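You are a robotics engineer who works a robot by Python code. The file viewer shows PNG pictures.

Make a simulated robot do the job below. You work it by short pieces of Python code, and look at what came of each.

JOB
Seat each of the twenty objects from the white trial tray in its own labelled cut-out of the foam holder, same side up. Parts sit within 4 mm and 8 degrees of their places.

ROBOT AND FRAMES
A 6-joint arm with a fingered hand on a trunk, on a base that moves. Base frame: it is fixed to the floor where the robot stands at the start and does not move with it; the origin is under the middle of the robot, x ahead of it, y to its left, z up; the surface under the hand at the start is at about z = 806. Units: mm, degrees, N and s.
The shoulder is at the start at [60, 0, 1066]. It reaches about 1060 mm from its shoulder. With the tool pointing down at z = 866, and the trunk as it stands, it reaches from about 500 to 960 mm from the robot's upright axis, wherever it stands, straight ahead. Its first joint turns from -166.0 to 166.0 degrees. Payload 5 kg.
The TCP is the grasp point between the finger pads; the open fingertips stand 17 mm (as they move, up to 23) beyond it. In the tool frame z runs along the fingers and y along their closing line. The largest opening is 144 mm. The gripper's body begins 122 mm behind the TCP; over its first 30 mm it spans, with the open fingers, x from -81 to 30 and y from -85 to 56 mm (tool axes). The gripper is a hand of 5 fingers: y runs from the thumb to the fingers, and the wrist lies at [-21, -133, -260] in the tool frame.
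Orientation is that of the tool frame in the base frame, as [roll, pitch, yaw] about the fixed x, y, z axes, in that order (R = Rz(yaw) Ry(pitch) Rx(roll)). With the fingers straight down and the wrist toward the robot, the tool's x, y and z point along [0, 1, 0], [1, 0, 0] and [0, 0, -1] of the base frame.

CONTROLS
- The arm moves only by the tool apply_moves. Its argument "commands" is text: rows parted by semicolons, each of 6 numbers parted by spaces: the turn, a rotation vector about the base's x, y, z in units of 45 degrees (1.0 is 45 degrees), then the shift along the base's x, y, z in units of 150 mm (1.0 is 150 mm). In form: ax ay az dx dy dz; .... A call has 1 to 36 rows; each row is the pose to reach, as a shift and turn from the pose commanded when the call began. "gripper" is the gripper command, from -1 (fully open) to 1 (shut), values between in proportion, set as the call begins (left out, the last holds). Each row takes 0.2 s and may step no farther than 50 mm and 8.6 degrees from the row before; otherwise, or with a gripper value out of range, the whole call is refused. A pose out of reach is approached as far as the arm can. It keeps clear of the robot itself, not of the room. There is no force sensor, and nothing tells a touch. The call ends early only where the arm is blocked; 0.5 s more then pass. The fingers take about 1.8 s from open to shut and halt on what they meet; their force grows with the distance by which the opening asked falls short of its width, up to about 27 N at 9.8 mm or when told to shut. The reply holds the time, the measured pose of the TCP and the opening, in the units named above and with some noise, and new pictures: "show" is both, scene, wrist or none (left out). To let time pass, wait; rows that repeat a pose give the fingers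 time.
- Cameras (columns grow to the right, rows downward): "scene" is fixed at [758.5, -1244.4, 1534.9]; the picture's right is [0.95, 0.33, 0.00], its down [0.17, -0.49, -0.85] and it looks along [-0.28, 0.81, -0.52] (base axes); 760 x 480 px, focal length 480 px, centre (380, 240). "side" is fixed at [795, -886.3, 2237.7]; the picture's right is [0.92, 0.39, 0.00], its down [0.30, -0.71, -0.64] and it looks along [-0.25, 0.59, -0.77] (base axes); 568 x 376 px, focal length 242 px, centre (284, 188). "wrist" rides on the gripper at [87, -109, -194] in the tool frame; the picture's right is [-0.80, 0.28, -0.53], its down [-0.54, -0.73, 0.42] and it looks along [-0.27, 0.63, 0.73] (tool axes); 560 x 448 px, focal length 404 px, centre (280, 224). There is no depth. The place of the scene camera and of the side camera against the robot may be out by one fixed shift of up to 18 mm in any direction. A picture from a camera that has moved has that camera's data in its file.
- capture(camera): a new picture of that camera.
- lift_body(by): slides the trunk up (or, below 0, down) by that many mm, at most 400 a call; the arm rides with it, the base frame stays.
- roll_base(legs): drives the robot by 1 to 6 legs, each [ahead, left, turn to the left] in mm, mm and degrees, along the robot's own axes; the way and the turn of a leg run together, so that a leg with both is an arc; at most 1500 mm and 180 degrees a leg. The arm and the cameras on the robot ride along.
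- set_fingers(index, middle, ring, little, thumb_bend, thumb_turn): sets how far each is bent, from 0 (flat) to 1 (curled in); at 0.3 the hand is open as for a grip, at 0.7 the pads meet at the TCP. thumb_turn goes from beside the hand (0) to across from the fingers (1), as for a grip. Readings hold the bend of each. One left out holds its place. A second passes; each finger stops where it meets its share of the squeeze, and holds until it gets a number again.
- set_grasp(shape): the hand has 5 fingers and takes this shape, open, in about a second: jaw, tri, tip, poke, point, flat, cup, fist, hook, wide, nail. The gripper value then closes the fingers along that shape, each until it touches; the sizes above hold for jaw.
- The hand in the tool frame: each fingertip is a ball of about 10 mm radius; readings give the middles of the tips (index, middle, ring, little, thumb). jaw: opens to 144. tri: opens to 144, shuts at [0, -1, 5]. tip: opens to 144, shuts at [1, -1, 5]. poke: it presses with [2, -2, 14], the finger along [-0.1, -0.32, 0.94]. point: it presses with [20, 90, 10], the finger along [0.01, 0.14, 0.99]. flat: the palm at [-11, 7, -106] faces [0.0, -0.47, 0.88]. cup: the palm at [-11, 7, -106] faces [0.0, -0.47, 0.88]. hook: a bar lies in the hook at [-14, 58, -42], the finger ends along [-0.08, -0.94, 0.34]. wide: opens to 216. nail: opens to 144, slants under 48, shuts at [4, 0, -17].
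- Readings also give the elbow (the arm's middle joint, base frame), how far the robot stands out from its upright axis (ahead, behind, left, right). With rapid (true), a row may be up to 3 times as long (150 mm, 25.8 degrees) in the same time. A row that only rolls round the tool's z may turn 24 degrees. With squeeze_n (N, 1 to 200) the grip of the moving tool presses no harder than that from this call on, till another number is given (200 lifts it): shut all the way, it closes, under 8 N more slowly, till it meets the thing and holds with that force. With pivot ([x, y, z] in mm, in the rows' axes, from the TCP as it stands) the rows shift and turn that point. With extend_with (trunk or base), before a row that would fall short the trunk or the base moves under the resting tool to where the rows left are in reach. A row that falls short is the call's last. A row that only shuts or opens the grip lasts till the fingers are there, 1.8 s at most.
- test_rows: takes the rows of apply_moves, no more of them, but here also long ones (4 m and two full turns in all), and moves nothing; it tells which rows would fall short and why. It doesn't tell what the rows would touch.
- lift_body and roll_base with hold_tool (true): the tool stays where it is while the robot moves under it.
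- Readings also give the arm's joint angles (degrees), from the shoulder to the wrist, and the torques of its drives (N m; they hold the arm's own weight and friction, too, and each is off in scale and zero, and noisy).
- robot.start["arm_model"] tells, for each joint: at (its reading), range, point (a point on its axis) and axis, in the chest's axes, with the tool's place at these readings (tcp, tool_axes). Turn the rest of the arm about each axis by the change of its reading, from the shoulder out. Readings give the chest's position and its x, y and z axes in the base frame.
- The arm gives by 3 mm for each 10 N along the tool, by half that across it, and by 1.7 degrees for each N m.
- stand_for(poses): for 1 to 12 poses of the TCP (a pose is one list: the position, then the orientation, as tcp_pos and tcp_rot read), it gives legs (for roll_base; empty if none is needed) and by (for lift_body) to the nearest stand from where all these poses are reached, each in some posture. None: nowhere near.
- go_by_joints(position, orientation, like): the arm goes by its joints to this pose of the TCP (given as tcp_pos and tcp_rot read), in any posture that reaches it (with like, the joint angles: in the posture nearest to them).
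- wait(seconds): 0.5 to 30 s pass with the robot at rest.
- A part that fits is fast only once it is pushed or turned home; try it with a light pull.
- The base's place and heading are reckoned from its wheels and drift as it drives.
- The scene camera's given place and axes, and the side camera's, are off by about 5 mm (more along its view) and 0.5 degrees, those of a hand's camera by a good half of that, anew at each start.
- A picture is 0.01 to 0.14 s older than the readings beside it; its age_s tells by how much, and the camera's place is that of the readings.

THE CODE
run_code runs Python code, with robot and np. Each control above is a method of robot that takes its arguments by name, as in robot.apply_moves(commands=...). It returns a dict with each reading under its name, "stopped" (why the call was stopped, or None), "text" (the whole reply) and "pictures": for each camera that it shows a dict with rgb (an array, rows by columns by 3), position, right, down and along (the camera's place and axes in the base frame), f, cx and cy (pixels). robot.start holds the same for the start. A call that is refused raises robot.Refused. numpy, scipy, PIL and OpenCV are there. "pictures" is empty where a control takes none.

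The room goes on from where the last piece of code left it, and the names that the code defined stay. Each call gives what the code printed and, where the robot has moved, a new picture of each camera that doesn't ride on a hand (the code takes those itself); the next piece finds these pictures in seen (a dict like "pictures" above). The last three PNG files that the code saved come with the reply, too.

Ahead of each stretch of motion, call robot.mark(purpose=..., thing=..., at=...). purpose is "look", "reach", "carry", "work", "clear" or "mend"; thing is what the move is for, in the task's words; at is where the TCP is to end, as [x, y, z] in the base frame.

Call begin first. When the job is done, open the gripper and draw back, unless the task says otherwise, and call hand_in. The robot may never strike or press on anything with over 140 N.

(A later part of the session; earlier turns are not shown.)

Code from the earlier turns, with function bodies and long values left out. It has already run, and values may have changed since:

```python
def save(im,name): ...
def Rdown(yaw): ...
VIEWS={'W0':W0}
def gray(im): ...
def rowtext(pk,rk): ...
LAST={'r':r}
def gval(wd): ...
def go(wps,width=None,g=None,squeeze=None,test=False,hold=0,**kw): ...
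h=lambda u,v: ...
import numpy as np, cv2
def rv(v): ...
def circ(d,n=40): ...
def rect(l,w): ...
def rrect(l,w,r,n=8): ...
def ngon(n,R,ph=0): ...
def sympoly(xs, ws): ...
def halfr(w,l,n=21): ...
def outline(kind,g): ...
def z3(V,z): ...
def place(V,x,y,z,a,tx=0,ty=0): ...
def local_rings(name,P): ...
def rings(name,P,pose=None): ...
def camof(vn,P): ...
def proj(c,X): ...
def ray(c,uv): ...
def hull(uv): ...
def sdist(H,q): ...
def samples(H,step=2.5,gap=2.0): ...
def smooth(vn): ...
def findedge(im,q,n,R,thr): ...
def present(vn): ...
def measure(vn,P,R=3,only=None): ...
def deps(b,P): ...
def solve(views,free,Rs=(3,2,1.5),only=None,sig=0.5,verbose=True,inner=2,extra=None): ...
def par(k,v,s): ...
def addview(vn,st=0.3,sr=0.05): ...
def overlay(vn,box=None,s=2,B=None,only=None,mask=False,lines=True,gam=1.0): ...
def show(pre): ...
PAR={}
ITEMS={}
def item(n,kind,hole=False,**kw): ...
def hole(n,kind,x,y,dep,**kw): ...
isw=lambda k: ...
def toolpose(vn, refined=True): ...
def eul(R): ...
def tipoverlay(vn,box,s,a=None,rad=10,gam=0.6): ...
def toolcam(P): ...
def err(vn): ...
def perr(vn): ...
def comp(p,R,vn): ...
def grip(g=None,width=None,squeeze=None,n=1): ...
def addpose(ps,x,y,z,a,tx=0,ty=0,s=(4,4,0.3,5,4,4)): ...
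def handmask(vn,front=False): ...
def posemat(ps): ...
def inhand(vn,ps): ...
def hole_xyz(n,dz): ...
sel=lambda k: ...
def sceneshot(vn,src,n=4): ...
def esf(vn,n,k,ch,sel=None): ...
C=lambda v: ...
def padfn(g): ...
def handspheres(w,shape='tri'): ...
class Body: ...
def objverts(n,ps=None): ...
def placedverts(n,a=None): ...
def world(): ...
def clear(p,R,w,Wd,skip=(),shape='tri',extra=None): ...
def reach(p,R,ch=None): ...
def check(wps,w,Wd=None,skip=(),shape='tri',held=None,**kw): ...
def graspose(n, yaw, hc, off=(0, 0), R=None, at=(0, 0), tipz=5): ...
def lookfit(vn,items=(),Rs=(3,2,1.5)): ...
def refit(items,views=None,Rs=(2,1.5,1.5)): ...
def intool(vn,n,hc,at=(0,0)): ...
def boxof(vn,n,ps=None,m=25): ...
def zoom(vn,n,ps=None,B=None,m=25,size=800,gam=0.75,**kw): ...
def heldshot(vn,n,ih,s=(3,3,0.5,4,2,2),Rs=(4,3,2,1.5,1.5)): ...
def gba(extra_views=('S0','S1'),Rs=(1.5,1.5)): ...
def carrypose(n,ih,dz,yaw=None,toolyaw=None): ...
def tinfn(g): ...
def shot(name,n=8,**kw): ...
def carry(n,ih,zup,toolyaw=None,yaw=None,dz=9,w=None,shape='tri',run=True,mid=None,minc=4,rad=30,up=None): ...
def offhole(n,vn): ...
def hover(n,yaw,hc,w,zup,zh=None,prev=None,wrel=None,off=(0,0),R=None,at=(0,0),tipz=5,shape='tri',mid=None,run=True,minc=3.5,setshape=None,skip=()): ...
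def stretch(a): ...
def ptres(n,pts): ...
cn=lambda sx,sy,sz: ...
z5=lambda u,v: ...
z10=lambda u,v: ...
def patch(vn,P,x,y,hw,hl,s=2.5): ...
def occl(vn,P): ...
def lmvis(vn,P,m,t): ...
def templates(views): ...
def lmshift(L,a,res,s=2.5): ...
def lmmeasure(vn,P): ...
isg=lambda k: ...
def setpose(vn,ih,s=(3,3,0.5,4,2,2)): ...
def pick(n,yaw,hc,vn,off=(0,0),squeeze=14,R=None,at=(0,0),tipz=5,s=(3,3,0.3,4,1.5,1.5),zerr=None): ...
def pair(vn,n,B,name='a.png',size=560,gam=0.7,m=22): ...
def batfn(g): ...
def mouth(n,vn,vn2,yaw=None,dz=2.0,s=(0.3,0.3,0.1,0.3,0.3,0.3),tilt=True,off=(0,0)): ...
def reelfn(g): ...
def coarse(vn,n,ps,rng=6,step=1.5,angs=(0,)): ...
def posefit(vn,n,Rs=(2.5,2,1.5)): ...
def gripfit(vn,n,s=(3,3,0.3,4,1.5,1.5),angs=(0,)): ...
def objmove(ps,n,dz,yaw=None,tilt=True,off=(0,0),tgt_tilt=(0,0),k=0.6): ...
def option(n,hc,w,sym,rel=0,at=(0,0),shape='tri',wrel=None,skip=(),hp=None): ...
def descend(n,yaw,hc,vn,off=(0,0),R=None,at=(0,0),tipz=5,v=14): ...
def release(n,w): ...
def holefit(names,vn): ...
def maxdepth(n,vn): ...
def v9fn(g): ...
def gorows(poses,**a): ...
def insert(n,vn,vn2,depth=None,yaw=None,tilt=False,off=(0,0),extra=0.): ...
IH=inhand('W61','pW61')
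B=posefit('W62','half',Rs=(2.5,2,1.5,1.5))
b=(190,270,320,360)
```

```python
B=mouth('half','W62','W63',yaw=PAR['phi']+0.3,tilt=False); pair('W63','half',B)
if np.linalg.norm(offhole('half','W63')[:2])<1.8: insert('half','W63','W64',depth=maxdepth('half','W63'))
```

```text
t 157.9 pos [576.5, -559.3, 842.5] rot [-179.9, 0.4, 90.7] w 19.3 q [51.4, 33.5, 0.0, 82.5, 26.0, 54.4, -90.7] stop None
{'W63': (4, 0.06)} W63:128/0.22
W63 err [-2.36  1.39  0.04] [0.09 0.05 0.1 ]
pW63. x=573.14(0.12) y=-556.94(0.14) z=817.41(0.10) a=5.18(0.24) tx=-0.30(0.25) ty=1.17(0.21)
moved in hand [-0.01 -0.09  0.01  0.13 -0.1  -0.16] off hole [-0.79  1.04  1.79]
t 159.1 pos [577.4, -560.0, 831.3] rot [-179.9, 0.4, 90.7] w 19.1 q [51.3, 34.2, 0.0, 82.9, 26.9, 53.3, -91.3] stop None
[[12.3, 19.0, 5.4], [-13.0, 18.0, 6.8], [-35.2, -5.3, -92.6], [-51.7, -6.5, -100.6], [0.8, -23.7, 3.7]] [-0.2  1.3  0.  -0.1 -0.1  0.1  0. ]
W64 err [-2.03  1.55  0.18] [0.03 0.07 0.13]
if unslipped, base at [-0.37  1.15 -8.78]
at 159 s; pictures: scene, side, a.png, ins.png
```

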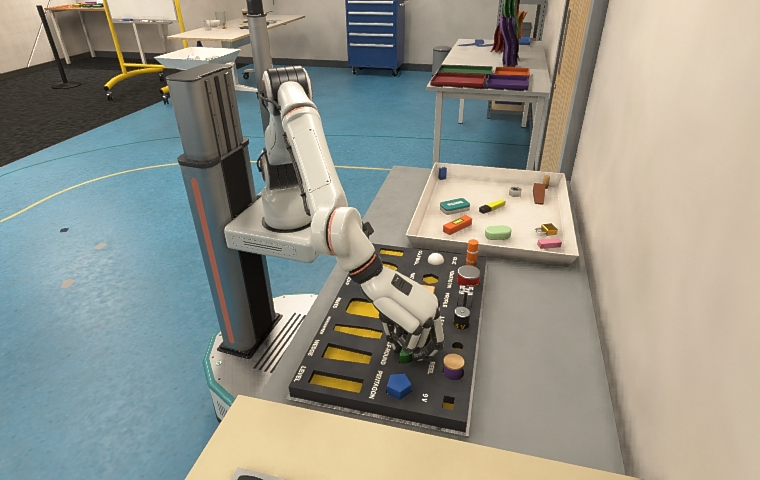

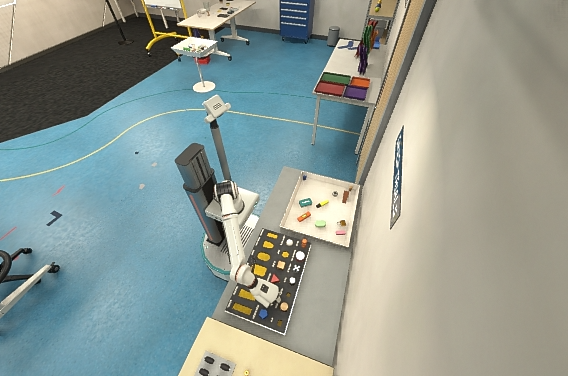

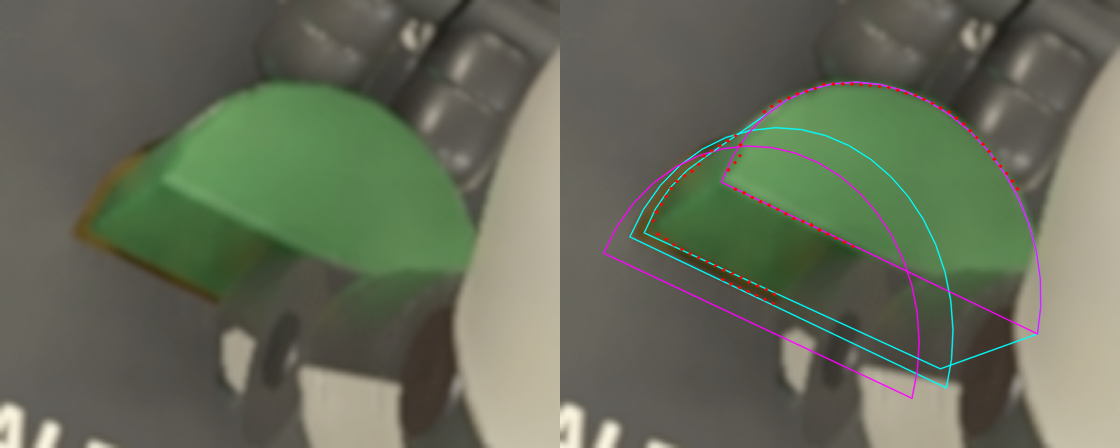

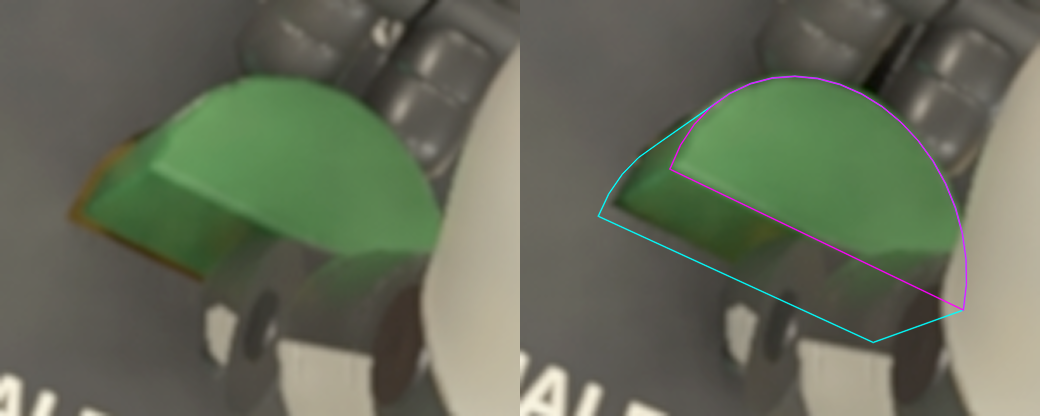

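```python
_om=objmove
def objmove(ps,n,dz,yaw=None,tilt=True,off=(0,0),tgt_tilt=(0,0),k=0.35): return _om(ps,n,dz,yaw,tilt,off,tgt_tilt,k)
if hover('level',PAR['level.a'],16,44,(900,895),zh=846,prev='half',wrel=40,off=(0,-1),mid=[([560,-200,908],Rdown(70),80)]):
    B=lookfit('W65'); B=refit(['level','soap','mints','hl']); intool('W65','level',16)
    save(overlay('W65',B=B,s=1.6),'a.png')
```

```text
clearance (9.7, 'reel', 'fing', [578.0, -560.0, 831.0]) unreach []
at grasp (27.6, 'soap', 'fing') True [-25.   9.   0. 124. -66.  44.  87.] target [564.6  22.  807.9]
t 160.6 pos [577.4, -559.9, 831.3] rot [-180.0, 0.4, 90.7] w 39.4 q [51.3, 34.2, 0.0, 83.0, 27.1, 53.3, -91.4] stop None
[[12.0, 30.9, 6.7], [-13.3, 29.6, 5.9], [-35.7, -10.2, -81.6], [-52.2, -10.9, -89.8], [0.0, -32.4, 4.9]] [0.58, 0.59, 0.96, 0.97, 0.59, 1.0]
t 165.1 pos [565.9, 23.7, 846.1] rot [-179.7, 0.1, 57.9] w 43.2 q [-24.7, 4.9, 0.0, 122.3, -61.4, 48.7, 78.2] stop None
[[12.5, 31.3, 5.7], [-13.6, 31.8, 6.8], [-34.4, -10.1, -78.8], [-51.7, -11.8, -88.1], [0.1, -34.2, 4.2]]
{} W65:478/0.19
W65 err [-0.99  0.78  1.08] [ 0.02  0.33 -0.08]
level. x=563.75(0.02) y=22.54(0.02) a=58.00(0.02) l=98.61(0.05) w=29.19(0.03) h=21.61(0.04)
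soap. x=685.11(0.03) y=11.24(0.03) a=24.10(0.08) l=76.75(0.13) w=44.99(0.06) r=22.20(0.15) h=23.90(0.08) b=3.33(0.12)
mints. x=531.74(0.02) y=141.46(0.03) a=40.82(0.04) l=90.34(0.07) w=54.11(0.05) r=11.23(0.09) h=19.60(0.06)
hl. x=647.99(0.03) y=182.58(0.04) a=233.18(0.04) l=102.08(0.09) xm=14.84(0.64) w=16.86(0.09) wm=25.10(0.08) w2=20.40(0.10) h=14.67(0.07)
level in tool [-0.9 -0.4 44.2]
at 165 s; pictures: scene, side, rel.png, a.png
```

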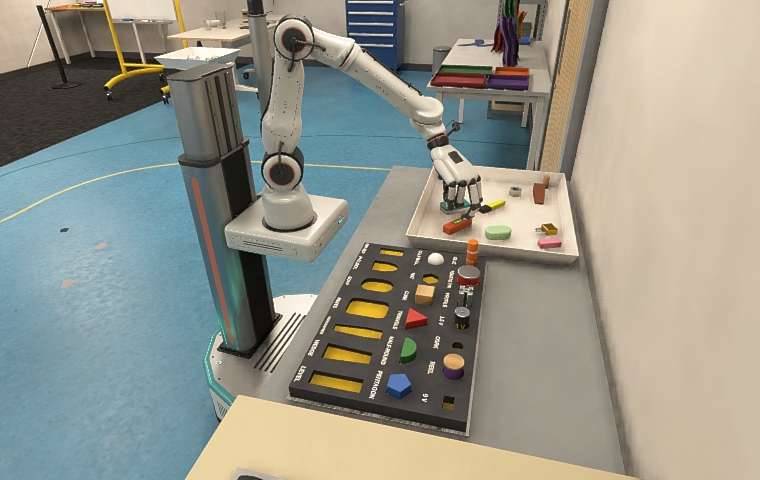

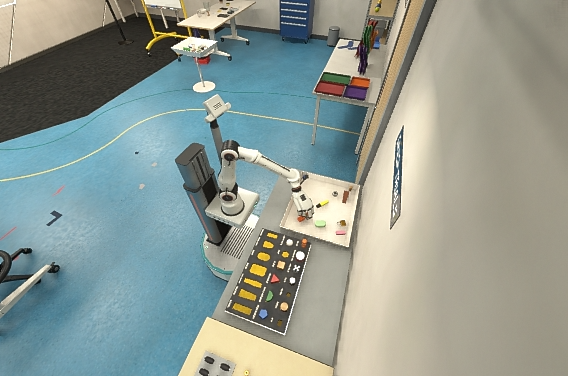

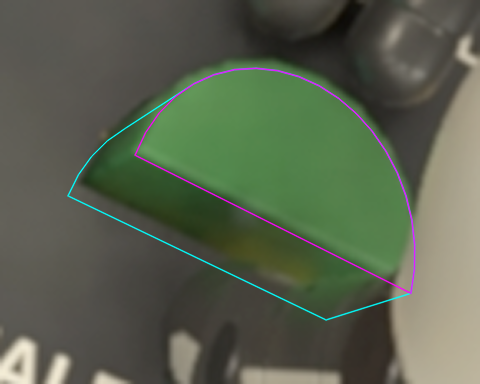

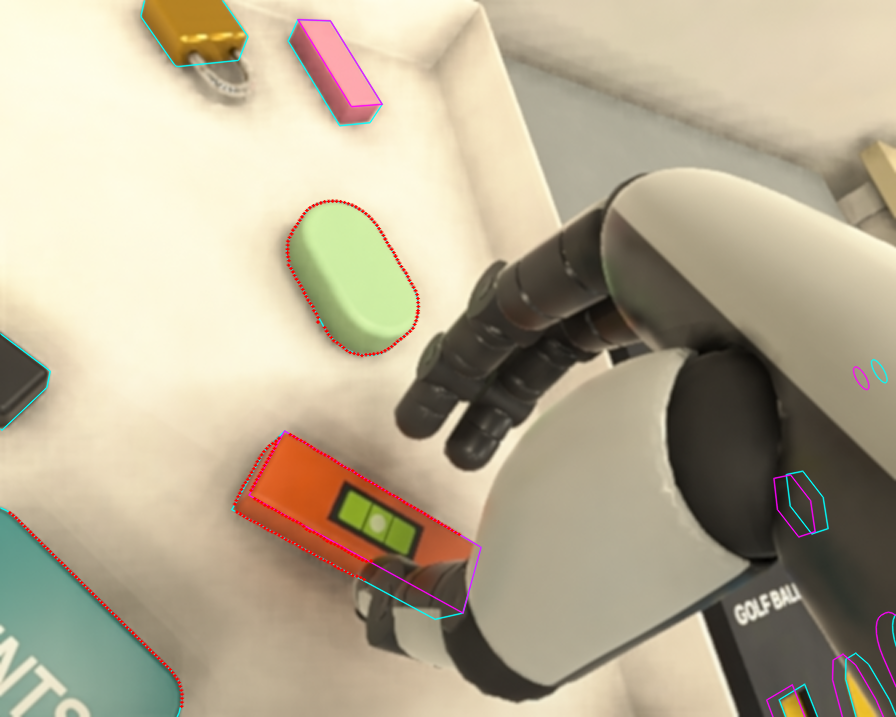

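```python
IH=pick('level',PAR['level.a'],16,'W65',off=(-0.2,-1),squeeze=16,s=(3,3,0.3,3,1,1))
if IH is not None and LAST['r']['width']>18 and carry('level',IH,(880,878),yaw=PAR['phi'],dz=7,w=32):
    B=heldshot('W68','level',IH,s=(2,2,0.3,3,1.5,1.5)); templates(['W68']); holefit(['h_level','h_wedge','h_hl'],'W68'); pair('W68','level',B); save(overlay('W68',B=B,s=1.6),'c.png')
```

```text
t 166.3 pos [564.0, 21.4, 806.6] rot [-179.7, 0.2, 57.9] w 43.2 q [-24.6, 8.7, 0.0, 124.2, -65.4, 44.5, 86.2] stop None
{} W66:427/0.23
W66 err [-1.28 -0.54  1.06] [-0.06  0.38 -0.09]
level in tool [ 0.5 -1.2  5.3]
t 167.8 pos [563.7, 21.7, 806.7] rot [-179.8, 0.2, 57.9] w 23.1 q [-24.7, 8.6, 0.0, 124.3, -65.6, 44.5, 86.4] stop None
[[11.5, 21.9, 5.9], [-13.2, 21.9, 5.8], [-35.3, -9.6, -85.8], [-51.0, -9.8, -93.9], [0.0, -24.0, 3.5]] [0.63, 0.63, 0.99, 1.0, 0.63, 1.0]
W67 err [-1.49 -0.32  0.57] [-0.08  0.29 -0.17]
coarse [2.5487e+03 1.5000e+00 1.5000e+00 0.0000e+00]
{} W67:146/0.24
pW67. x=565.47(0.18) y=24.84(0.19) z=787.03(0.26) a=57.79(0.25) tx=0.55(0.37) ty=-0.66(0.35)
level. x=563.75(0.02) y=22.54(0.02) a=58.00(0.02) l=98.61(0.05) w=29.19(0.03) h=21.61(0.04)
in hand [ 3.32 -0.62 20.68]
clearance (19.1, 'cube', 'obj', [506.0, -366.0, 879.0]) unreach []
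tool [ 458. -669.  843.] [-179.53    1.03    4.33]
t 172.9 pos [458.2, -669.6, 842.9] rot [-179.5, 1.2, 4.2] w 23.0 q [49.7, 27.4, 0.0, 91.7, -48.7, 42.3, 50.6] stop None
[[11.5, 21.9, 5.9], [-12.4, 21.3, 5.8], [-36.2, -6.1, -92.9], [-52.5, -8.8, -99.5], [0.0, -24.0, 3.5]]
{'W68': (1, 0.76)} W68:267/0.41
W68 err [-1.06 -2.53 -0.93] [-0.15  0.42  0.36]
pW68. x=460.24(0.19) y=-670.49(0.21) z=822.01(0.28) a=5.06(0.37) tx=1.28(0.26) ty=-0.35(0.60)
moved in hand [ 0.07  0.16  0.28  0.43  1.42 -0.76] off hole [ 0.3  -1.86  6.4 ]
h_level. x=460.16(0.28) y=-668.83(0.13) dep=10.65(0.32) l=102.74(0.55) w=32.53(0.26)
h_wedge. x=454.66(1.94) y=-595.44(0.19) dep=10.05(0.27) l=98.13(3.90) w=42.01(0.56) w2=29.81(0.30)
h_hl. x=449.45(1.97) y=-524.78(1.05) dep=5.93(1.94) l=106.82(3.77) xm=15.57(3.42) w=20.47(2.27) wm=29.77(2.22) w2=24.78(2.30)
W68 err [-1.18 -1.55  0.44] [-0.14  0.38  0.17]
off hole [-0.03 -0.69  7.77] yaw 0.59
at 173 s; pictures: scene, side, grip.png, a.png, c.png
```

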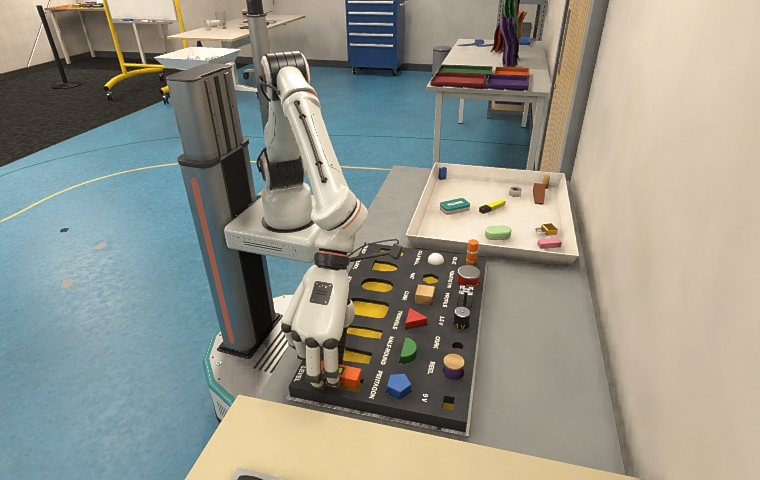

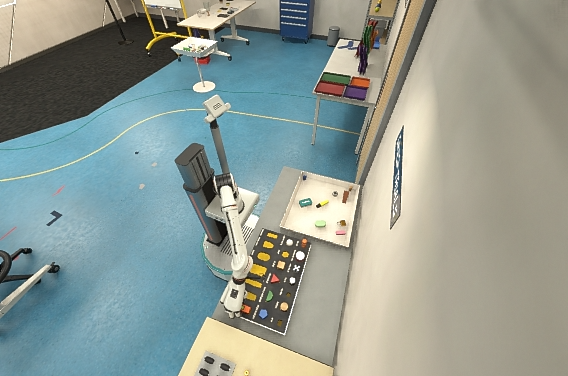

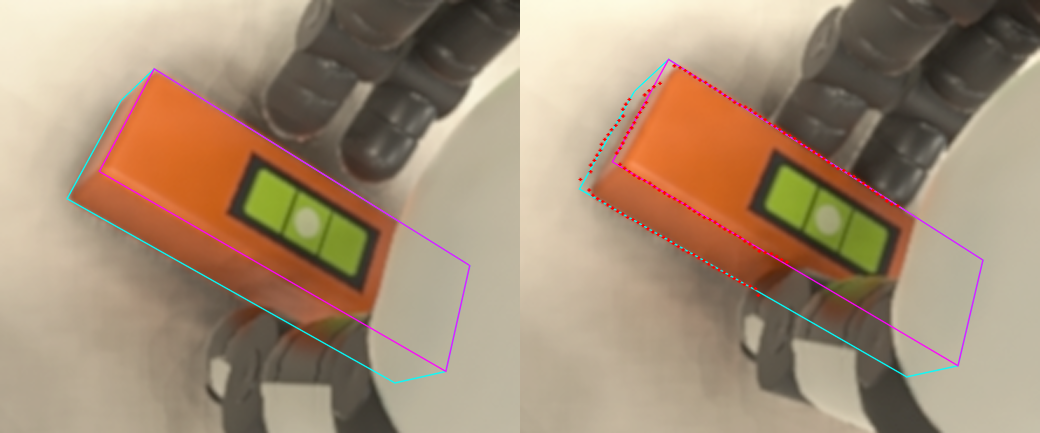

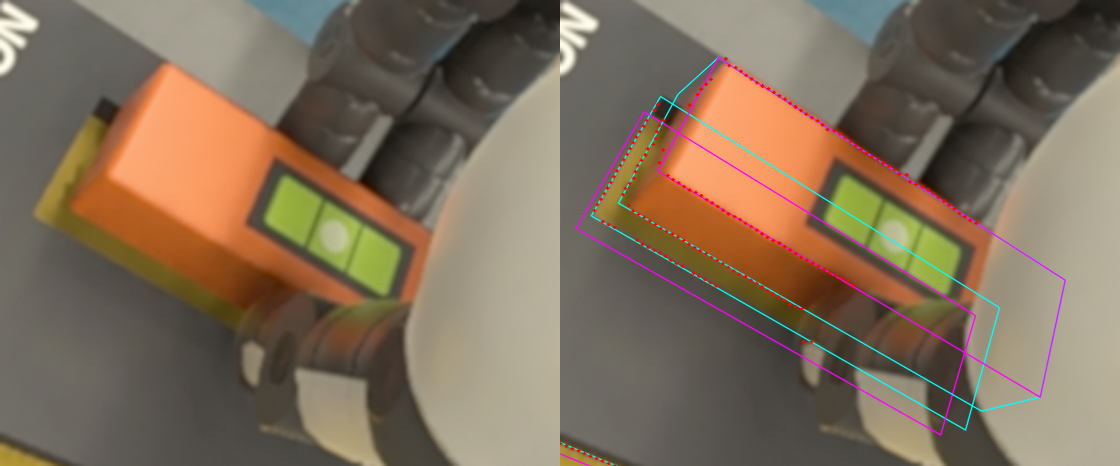

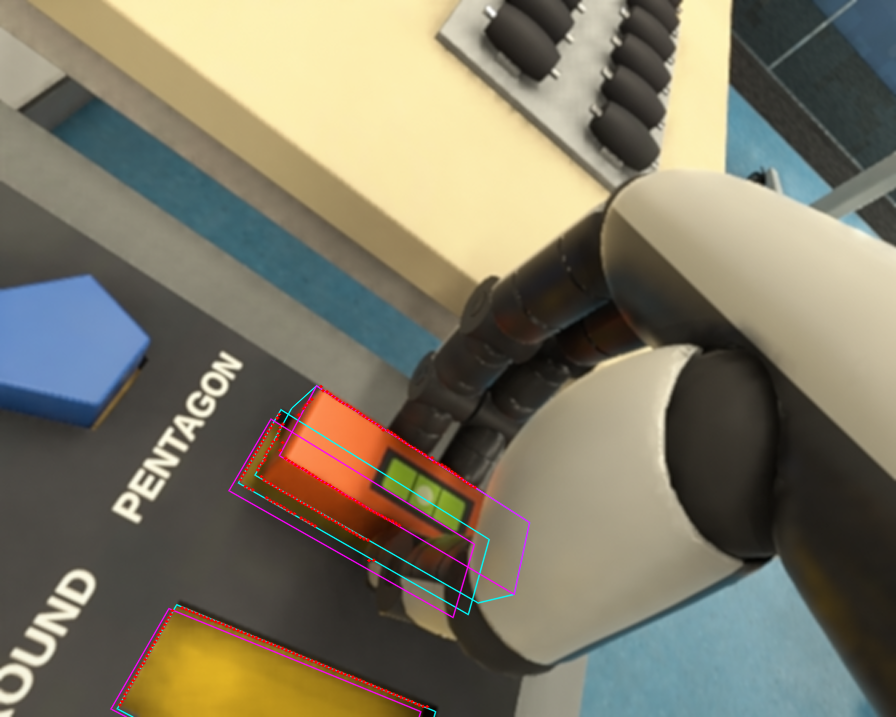

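```python
def levelfn(g):
    V=rect(g('l'),g('w')); return {'sil':np.vstack([z3(V,0),z3(V,g('h'))]),'top':z3(V,g('h')),'vial':z3(rect(g('vl'),g('vw'))+[g('vx'),0],g('h'))}
ITEMS['level']['fn']=levelfn; ITEMS['level']['opt']={'sil':dict(vec=[1.1,-0.5,-0.5]),'vial':dict(vec=[-1,0,0])}
par('level.vl',40,4);par('level.vw',17,3);par('level.vx',0,1)
B=refit(['level'],Rs=(3,2,1.5,1.5))
addpose('pW67',PAR['level.x'],PAR['level.y'],PAR['zt'],PAR['level.a'],0,0,(3,3,0.3,3,1,1)); posefit('W67','level'); IH=inhand('W67','pW67'); print(IH[0])
setpose('W68',IH,(2,2,0.3,3,1.5,1.5)); B=posefit('W68','level',Rs=(3,2,1.5,1.5)); print(offhole('level','W68'),PAR['pW68.a']-PAR['phi']); pair('W68','level',B)
sceneshot('S68','W68'); c=proj(C('S68'),hole_xyz('level',10)); bb=(c[0]-45,c[1]-25,c[0]+45,c[1]+22)
save(np.vstack([overlay('S68',bb,10,only=['level','h_level'],gam=0.8),overlay('S68',bb,10,lines=False,gam=0.8)]),'b.png')
```

```text
level. x=563.57(0.03) y=22.33(0.03) a=58.08(0.03) l=97.84(0.06) w=28.46(0.03) h=22.82(0.05) vl=38.95(0.07) vw=17.16(0.04) vx=0.34(0.05)
{} W67:159/0.25
pW67. x=563.66(0.17) y=23.03(0.16) z=787.11(0.26) a=57.96(0.25) tx=1.39(0.34) ty=0.40(0.34)
[ 0.82572747 -1.18929664 20.6105958 ]
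{} W68:158/0.25
pW68. x=458.32(0.13) y=-669.24(0.19) z=823.64(0.26) a=5.15(0.24) tx=1.48(0.32) ty=-1.11(0.36)
[-1.84248011 -0.4147484   8.02471416] 0.8645597149930948
at 173 s; pictures: a.png, b.png
```

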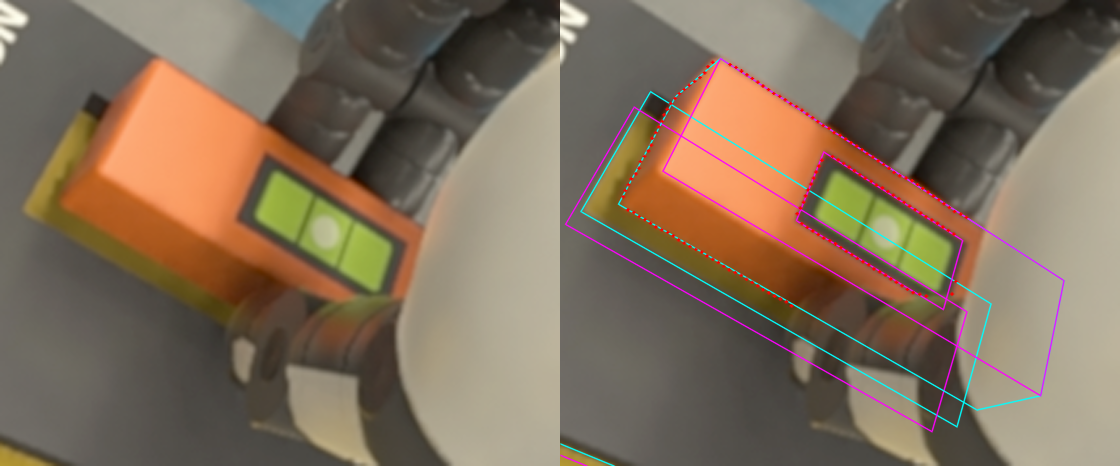

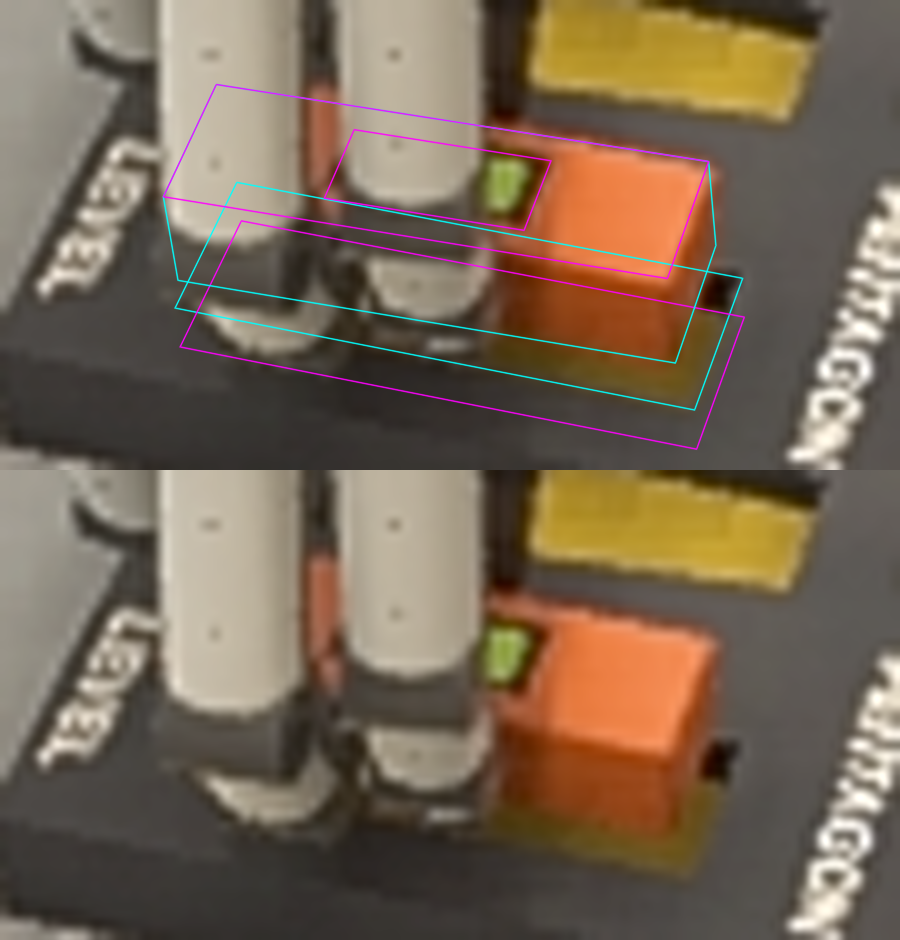

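```python
B=mouth('level','W68','W69',yaw=PAR['phi'],tilt=False,dz=2.5); pair('W69','level',B); print(PAR['pW69.a']-PAR['phi'])
if np.linalg.norm(offhole('level','W69')[:2])<1.8: insert('level','W69','W70',depth=maxdepth('level','W69'),yaw=PAR['phi'])
```

```text
t 173.7 pos [459.6, -669.3, 839.0] rot [-179.6, 1.2, 3.4] w 23.0 q [49.4, 28.0, 0.0, 91.6, -49.6, 42.7, 52.2] stop None
{'W69': (3, 0.11)} W69:299/0.26
W69 err [-1.33 -0.39 -0.46] [0.07 0.24 0.18]
pW69. x=460.10(0.11) y=-667.95(0.11) z=817.61(0.10) a=4.23(0.16) tx=1.62(0.22) ty=-1.27(0.22)
moved in hand [-0.01  0.05  0.05 -0.06 -0.05 -0.03] off hole [-0.06  0.87  1.99]
-0.05171924435661168
t 174.7 pos [460.1, -671.2, 831.4] rot [-179.5, 1.3, 3.5] w 22.9 q [49.4, 28.6, 0.0, 91.6, -50.0, 42.0, 53.0] stop None
[[11.5, 21.9, 5.9], [-12.4, 21.3, 5.8], [-36.2, -6.1, -92.9], [-52.5, -8.8, -99.5], [0.0, -24.0, 3.5]] [-0.   0.7 -0.   0.4  0.1  0.1  0. ]
W70 err [-1.09 -0.56 -0.  ] [-0.03  0.45  0.15]
if unslipped, base at [ 0.13 -0.23 -4.  ]
at 175 s; pictures: scene, side, a.png, ins.png
```

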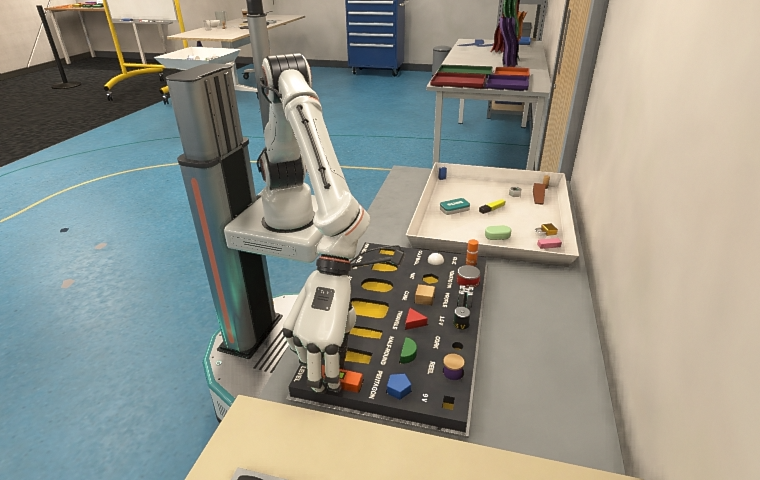

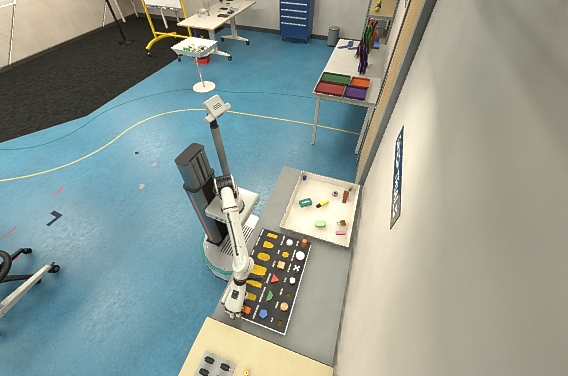

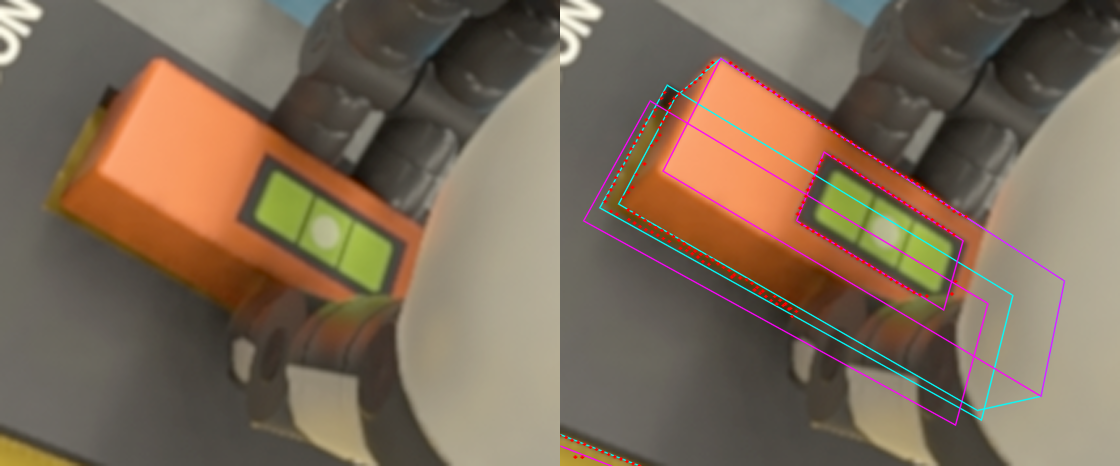

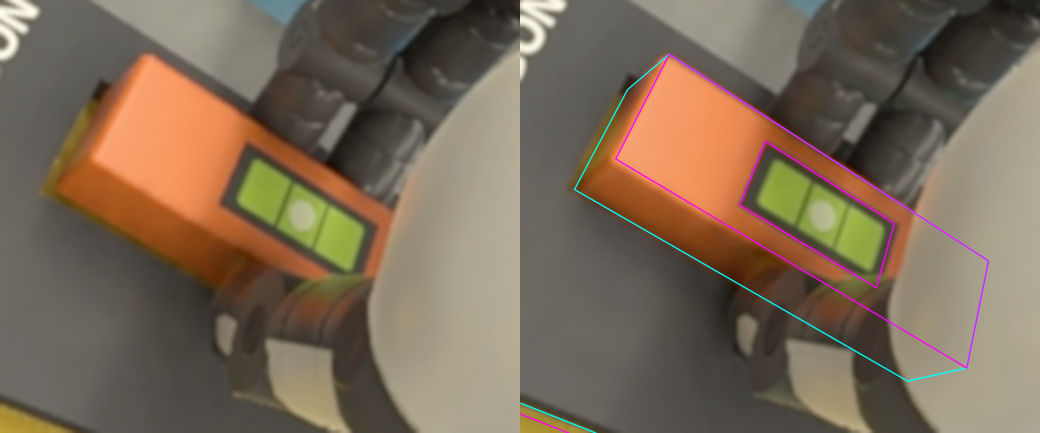

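```python
if hover('mints',PAR['mints.a'],13.5,70,(885,880),zh=844,prev='level',wrel=40,off=(0,-1)):
    B=lookfit('W71'); B=refit(['mints','soap','hl']); intool('W71','mints',13.5)
    save(overlay('W71',B=B,s=1.6),'a.png')
```

```text
clearance (27.3, 'mints', 'thumb', [534.0, 141.0, 844.0]) unreach []
at grasp (40.5, 'hl', 'fing') True [-42.  19.   0. 111. -64.  70.  98.] target [532.4 140.7 805.4]
t 176.2 pos [460.2, -671.0, 831.6] rot [-179.6, 1.2, 3.5] w 40.7 q [49.4, 28.6, 0.0, 91.7, -50.0, 42.0, 53.0] stop None
[[11.8, 30.8, 6.2], [-12.2, 31.4, 4.9], [-34.6, -10.0, -82.6], [-50.8, -11.9, -89.5], [0.0, -31.6, 4.0]] [0.58, 0.59, 0.97, 0.97, 0.59, 1.0]
t 181.7 pos [532.7, 140.4, 844.6] rot [-179.8, 0.0, 40.9] w 68.0 q [-41.5, 15.4, 0.0, 109.0, -63.1, 74.6, 91.9] stop None
[[12.6, 44.6, 5.7], [-12.1, 45.1, 5.7], [-35.9, -9.3, -79.4], [-52.3, -12.7, -88.6], [-0.4, -46.3, 4.1]]
{} W71:434/0.45
W71 err [0.06 0.3  1.56] [-0.09  0.13  0.09]
mints. x=531.76(0.02) y=141.47(0.02) a=40.81(0.03) l=90.39(0.06) w=54.15(0.04) r=11.24(0.08) h=19.54(0.05)
soap. x=685.14(0.03) y=11.26(0.02) a=24.05(0.07) l=76.57(0.10) w=44.91(0.06) r=22.02(0.13) h=23.87(0.06) b=3.21(0.10)
hl. x=647.99(0.03) y=182.57(0.03) a=233.14(0.03) l=102.12(0.08) xm=15.33(0.59) w=16.75(0.09) wm=25.12(0.08) w2=20.38(0.10) h=14.78(0.06)
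mints in tool [-1.3 -1.4 45.2]
at 182 s; pictures: scene, side, rel.png, a.png
```

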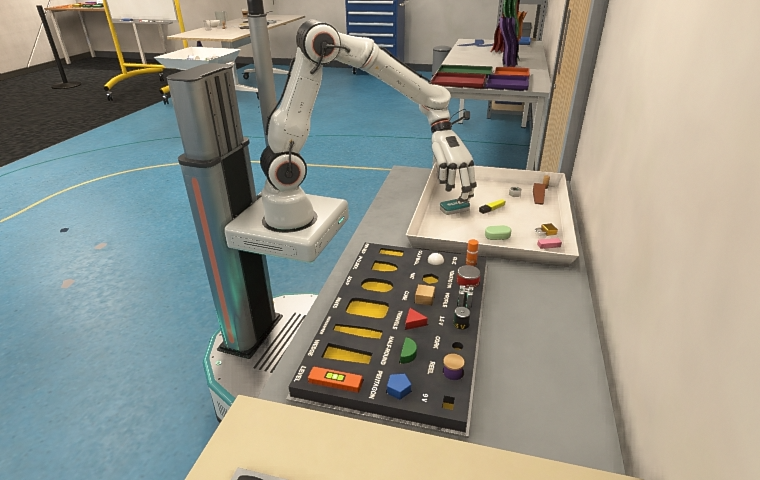

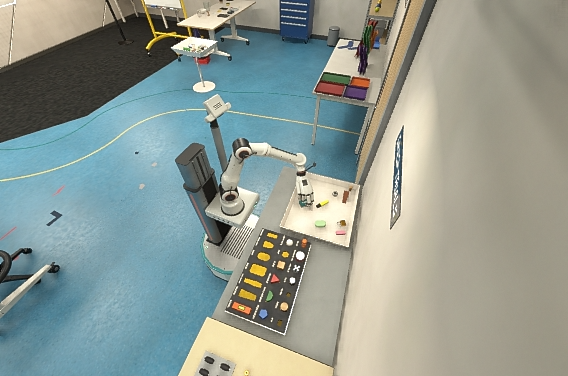

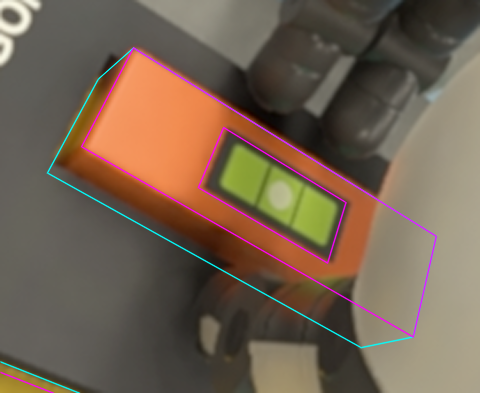

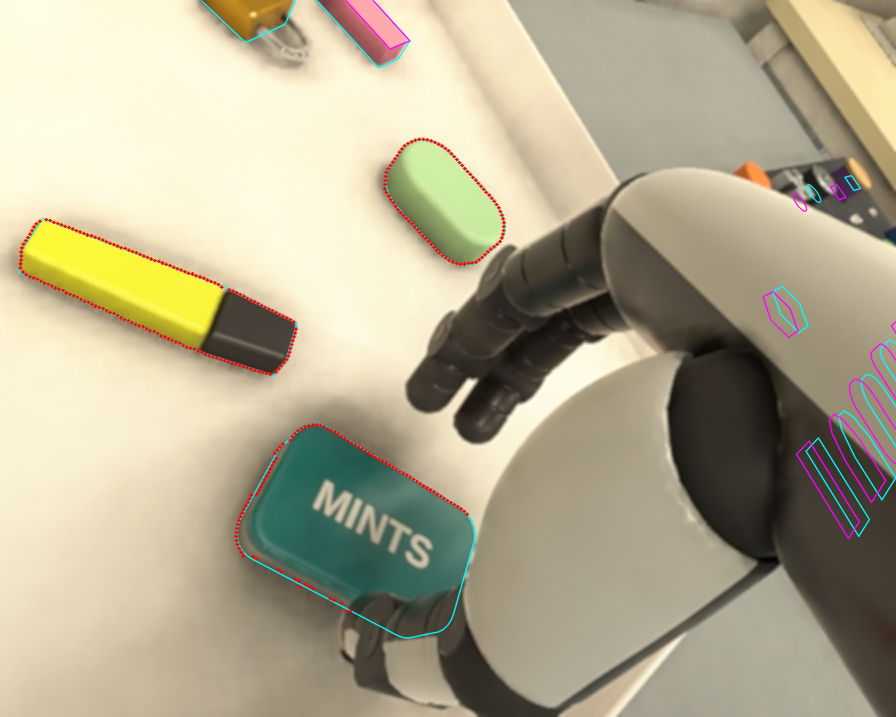

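```python
def mintfn(g):
    l,w,r,b=g('l'),g('w'),g('r'),g('b'); V=rrect(l,w,r); al=[z3(V,g('zl'))]
    for t in np.linspace(0,np.pi/2,4): o=b*(1-np.cos(t)); al.append(z3(rrect(l-2*o,w-2*o,r-o),g('h')-b+b*np.sin(t)))
    lid=np.vstack(al); return {'sil':np.vstack([lid,z3(V,0)]),'lid':lid}
ITEMS['mints']['fn']=mintfn; ITEMS['mints']['opt']={'lid':dict(vec=[-1.3,0.7,0.5])}
par('mints.zl',13,3);par('mints.b',2.5,1);par('mints.h',21,2)
B=refit(['mints'],Rs=(3,2,1.5,1.5))
IH=pick('mints',PAR['mints.a'],13.5,'W71',off=(-0.2,-1),squeeze=16,s=(3,3,0.3,3,0.7,0.7))
if IH is not None and LAST['r']['width']>40 and carry('mints',IH,(878,875),yaw=PAR['phi'],dz=7,w=58):
    B=heldshot('W74','mints',IH,s=(2,2,0.3,3,1,1)); templates(['W74']); holefit(['h_mints','h_soap','h_hl','h_wedge'],'W74'); pair('W74','mints',B); save(overlay('W74',B=B,s=1.6),'c.png')
```

```text
mints. x=531.60(0.03) y=141.29(0.02) a=40.85(0.03) l=90.35(0.08) w=53.98(0.05) r=11.42(0.09) h=19.64(0.20) zl=13.88(0.08) b=0.38(0.30)
t 182.9 pos [532.2, 139.7, 805.7] rot [-179.8, 0.0, 40.9] w 68.0 q [-41.5, 18.7, 0.0, 110.9, -63.4, 70.0, 97.6] stop None
{} W72:383/0.28
W72 err [-1.   -0.87  1.35] [-0.18  0.13  0.04]
mints in tool [ 0.6 -1.4  5.4]
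t 184.4 pos [532.2, 139.6, 805.7] rot [-179.8, 0.0, 40.9] w 50.1 q [-41.5, 18.7, 0.0, 111.0, -63.4, 70.0, 97.6] stop None
[[11.5, 35.3, 4.8], [-13.1, 34.5, 5.1], [-34.7, -8.4, -85.9], [-51.1, -9.2, -95.2], [-0.2, -35.9, 4.0]] [0.56, 0.56, 0.99, 1.0, 0.56, 1.0]
W73 err [-1.29 -1.07  1.4 ] [-0.02  0.08  0.16]
coarse [1226.8    1.5   -1.5    0. ]
{} W73:104/0.32
pW73. x=532.93(0.18) y=139.48(0.26) z=787.18(0.29) a=41.48(0.31) tx=-1.42(0.44) ty=-1.42(0.40)
mints. x=531.60(0.03) y=141.29(0.02) a=40.85(0.03) l=90.35(0.08) w=53.98(0.05) r=11.42(0.09) h=19.64(0.20) zl=13.88(0.08) b=0.38(0.30)
in hand [ 0.75  0.88 18.68]
clearance (26.1, 'golf', 'obj', [481.0, -205.0, 876.0]) unreach []
tool [ 444. -446.  841.] [-177.95    0.22    3.81]
t 189.1 pos [442.4, -447.7, 842.9] rot [-178.1, 0.0, 3.7] w 49.7 q [32.3, 4.7, 0.0, 122.6, -58.3, 46.7, 74.5] stop None
[[11.5, 35.3, 4.8], [-11.7, 35.8, 4.9], [-36.5, -6.5, -92.1], [-52.1, -7.8, -100.5], [-0.2, -35.9, 4.0]]
{'W74': (10, 0.21)} W74:369/0.26
W74 err [-1.44 -1.81  0.57] [-0.25 -0.03 -0.13]
pW74. x=444.40(0.21) y=-448.07(0.23) z=823.25(0.29) a=3.92(0.31) tx=-2.22(0.39) ty=-0.64(0.52)
moved in hand [ 0.88 -0.05  0.14 -0.23 -1.96 -0.59] off hole [ 0.76 -1.66  7.63]
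h_mints. x=443.40(0.52) y=-446.54(0.11) dep=9.73(0.14) l=94.75(1.06) w=59.36(0.24) r=15.57(0.44)
h_soap. x=437.29(0.22) y=-357.35(0.05) dep=10.88(0.13) l=78.93(0.51) w=48.92(0.10) r=23.69(0.29)
h_hl. x=449.91(1.76) y=-524.54(0.15) dep=5.92(0.15) l=106.07(3.53) xm=17.18(2.05) w=20.62(1.06) wm=29.94(0.20) w2=24.62(0.27)
h_wedge. x=454.74(1.94) y=-595.30(0.16) dep=9.75(0.14) l=98.06(3.89) w=42.43(0.52) w2=29.81(0.13)
W74 err [-1.49 -1.76  0.58] [-0.24 -0.05 -0.11]
off hole [ 0.96 -1.48  7.64] yaw -0.35
at 189 s; pictures: scene, side, grip.png, a.png, c.png
```

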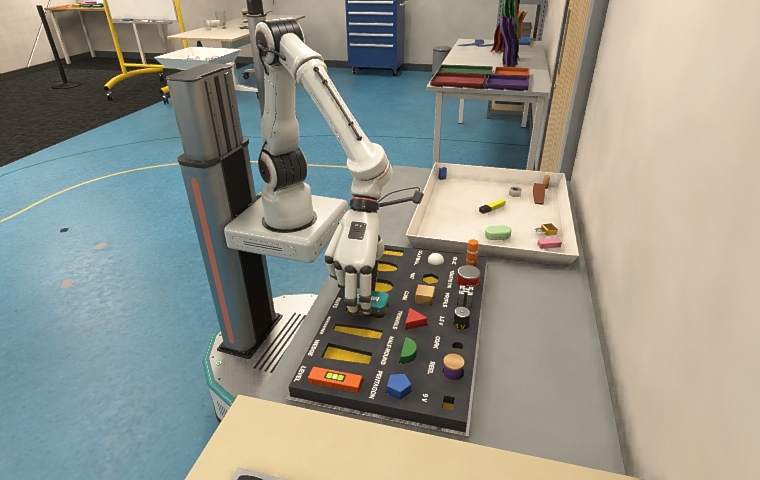

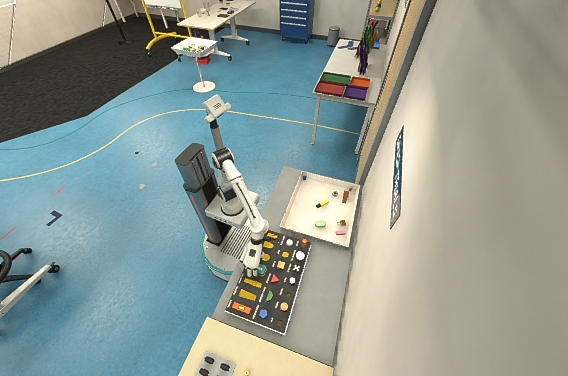

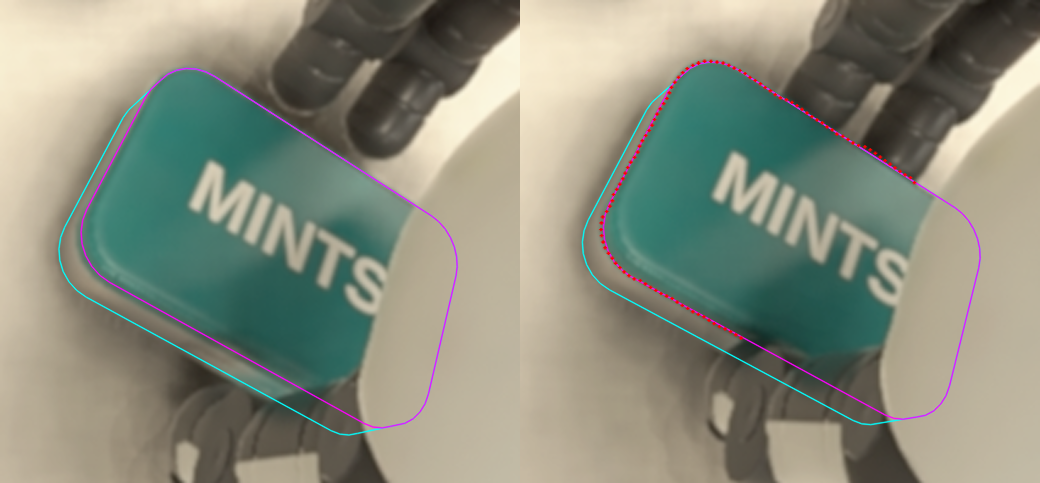

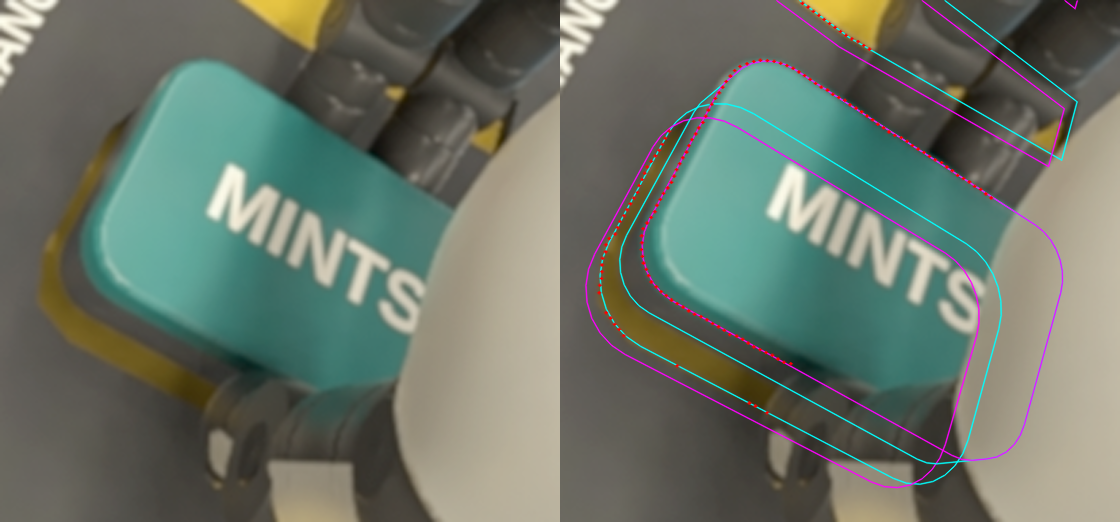

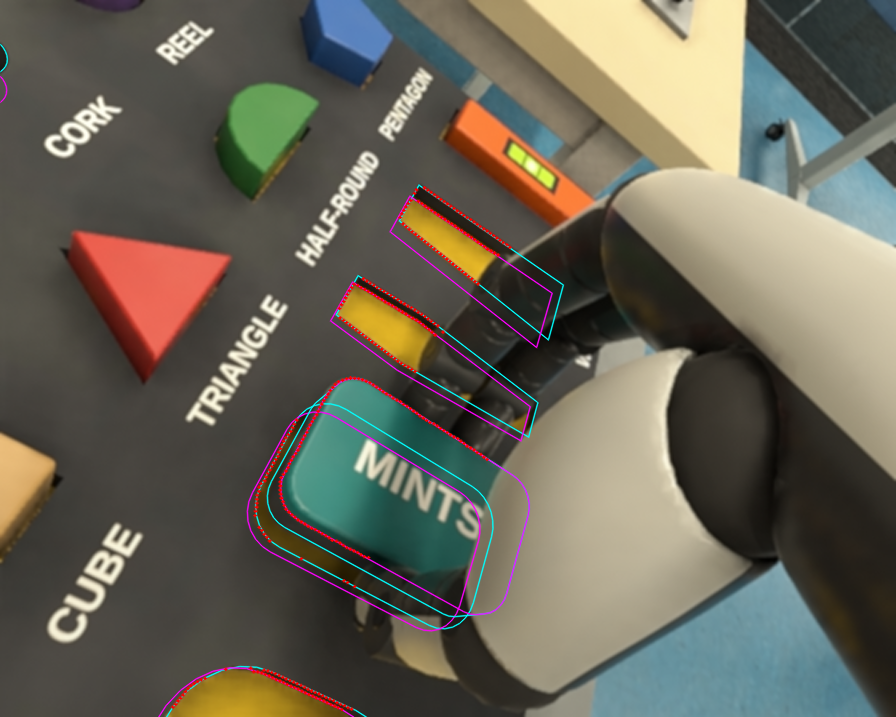

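```python
def maxdepth(n,vn):
    # how deep the base gets when the lowest fingertip meets the foam
    tp,tR=toolpose(vn); zt_=min((tp+tR@np.array(t))[2] for t in np.array(LAST['r']['fingertips'])[[0,1,4]])-10
    return min(PAR['h_'+n+'.dep'],zt_-posemat('p'+vn)[0][2]+0.3)
print(maxdepth('mints','W74')); insert('mints','W74','W75',depth=maxdepth('mints','W74'),yaw=PAR['phi'])
```

```text
2.9485620247244695
t 190.2 pos [441.6, -445.5, 831.9] rot [-178.1, 0.2, 4.4] w 49.7 q [32.3, 5.3, 0.0, 123.5, -59.3, 45.1, 76.5] stop None
[[13.0, 35.2, 4.9], [-11.7, 35.8, 4.9], [-36.5, -6.5, -92.1], [-52.1, -7.8, -100.5], [-0.2, -35.9, 4.0]] [-0.3  0.3  0.   1.   0.2  0.1 -0.1]
W75 err [-1.06 -1.27  1.48] [-0.22 -0.03  0.02]
if unslipped, base at [ 0.31 -0.   -1.85]
at 190 s; pictures: scene, side, ins.png
```

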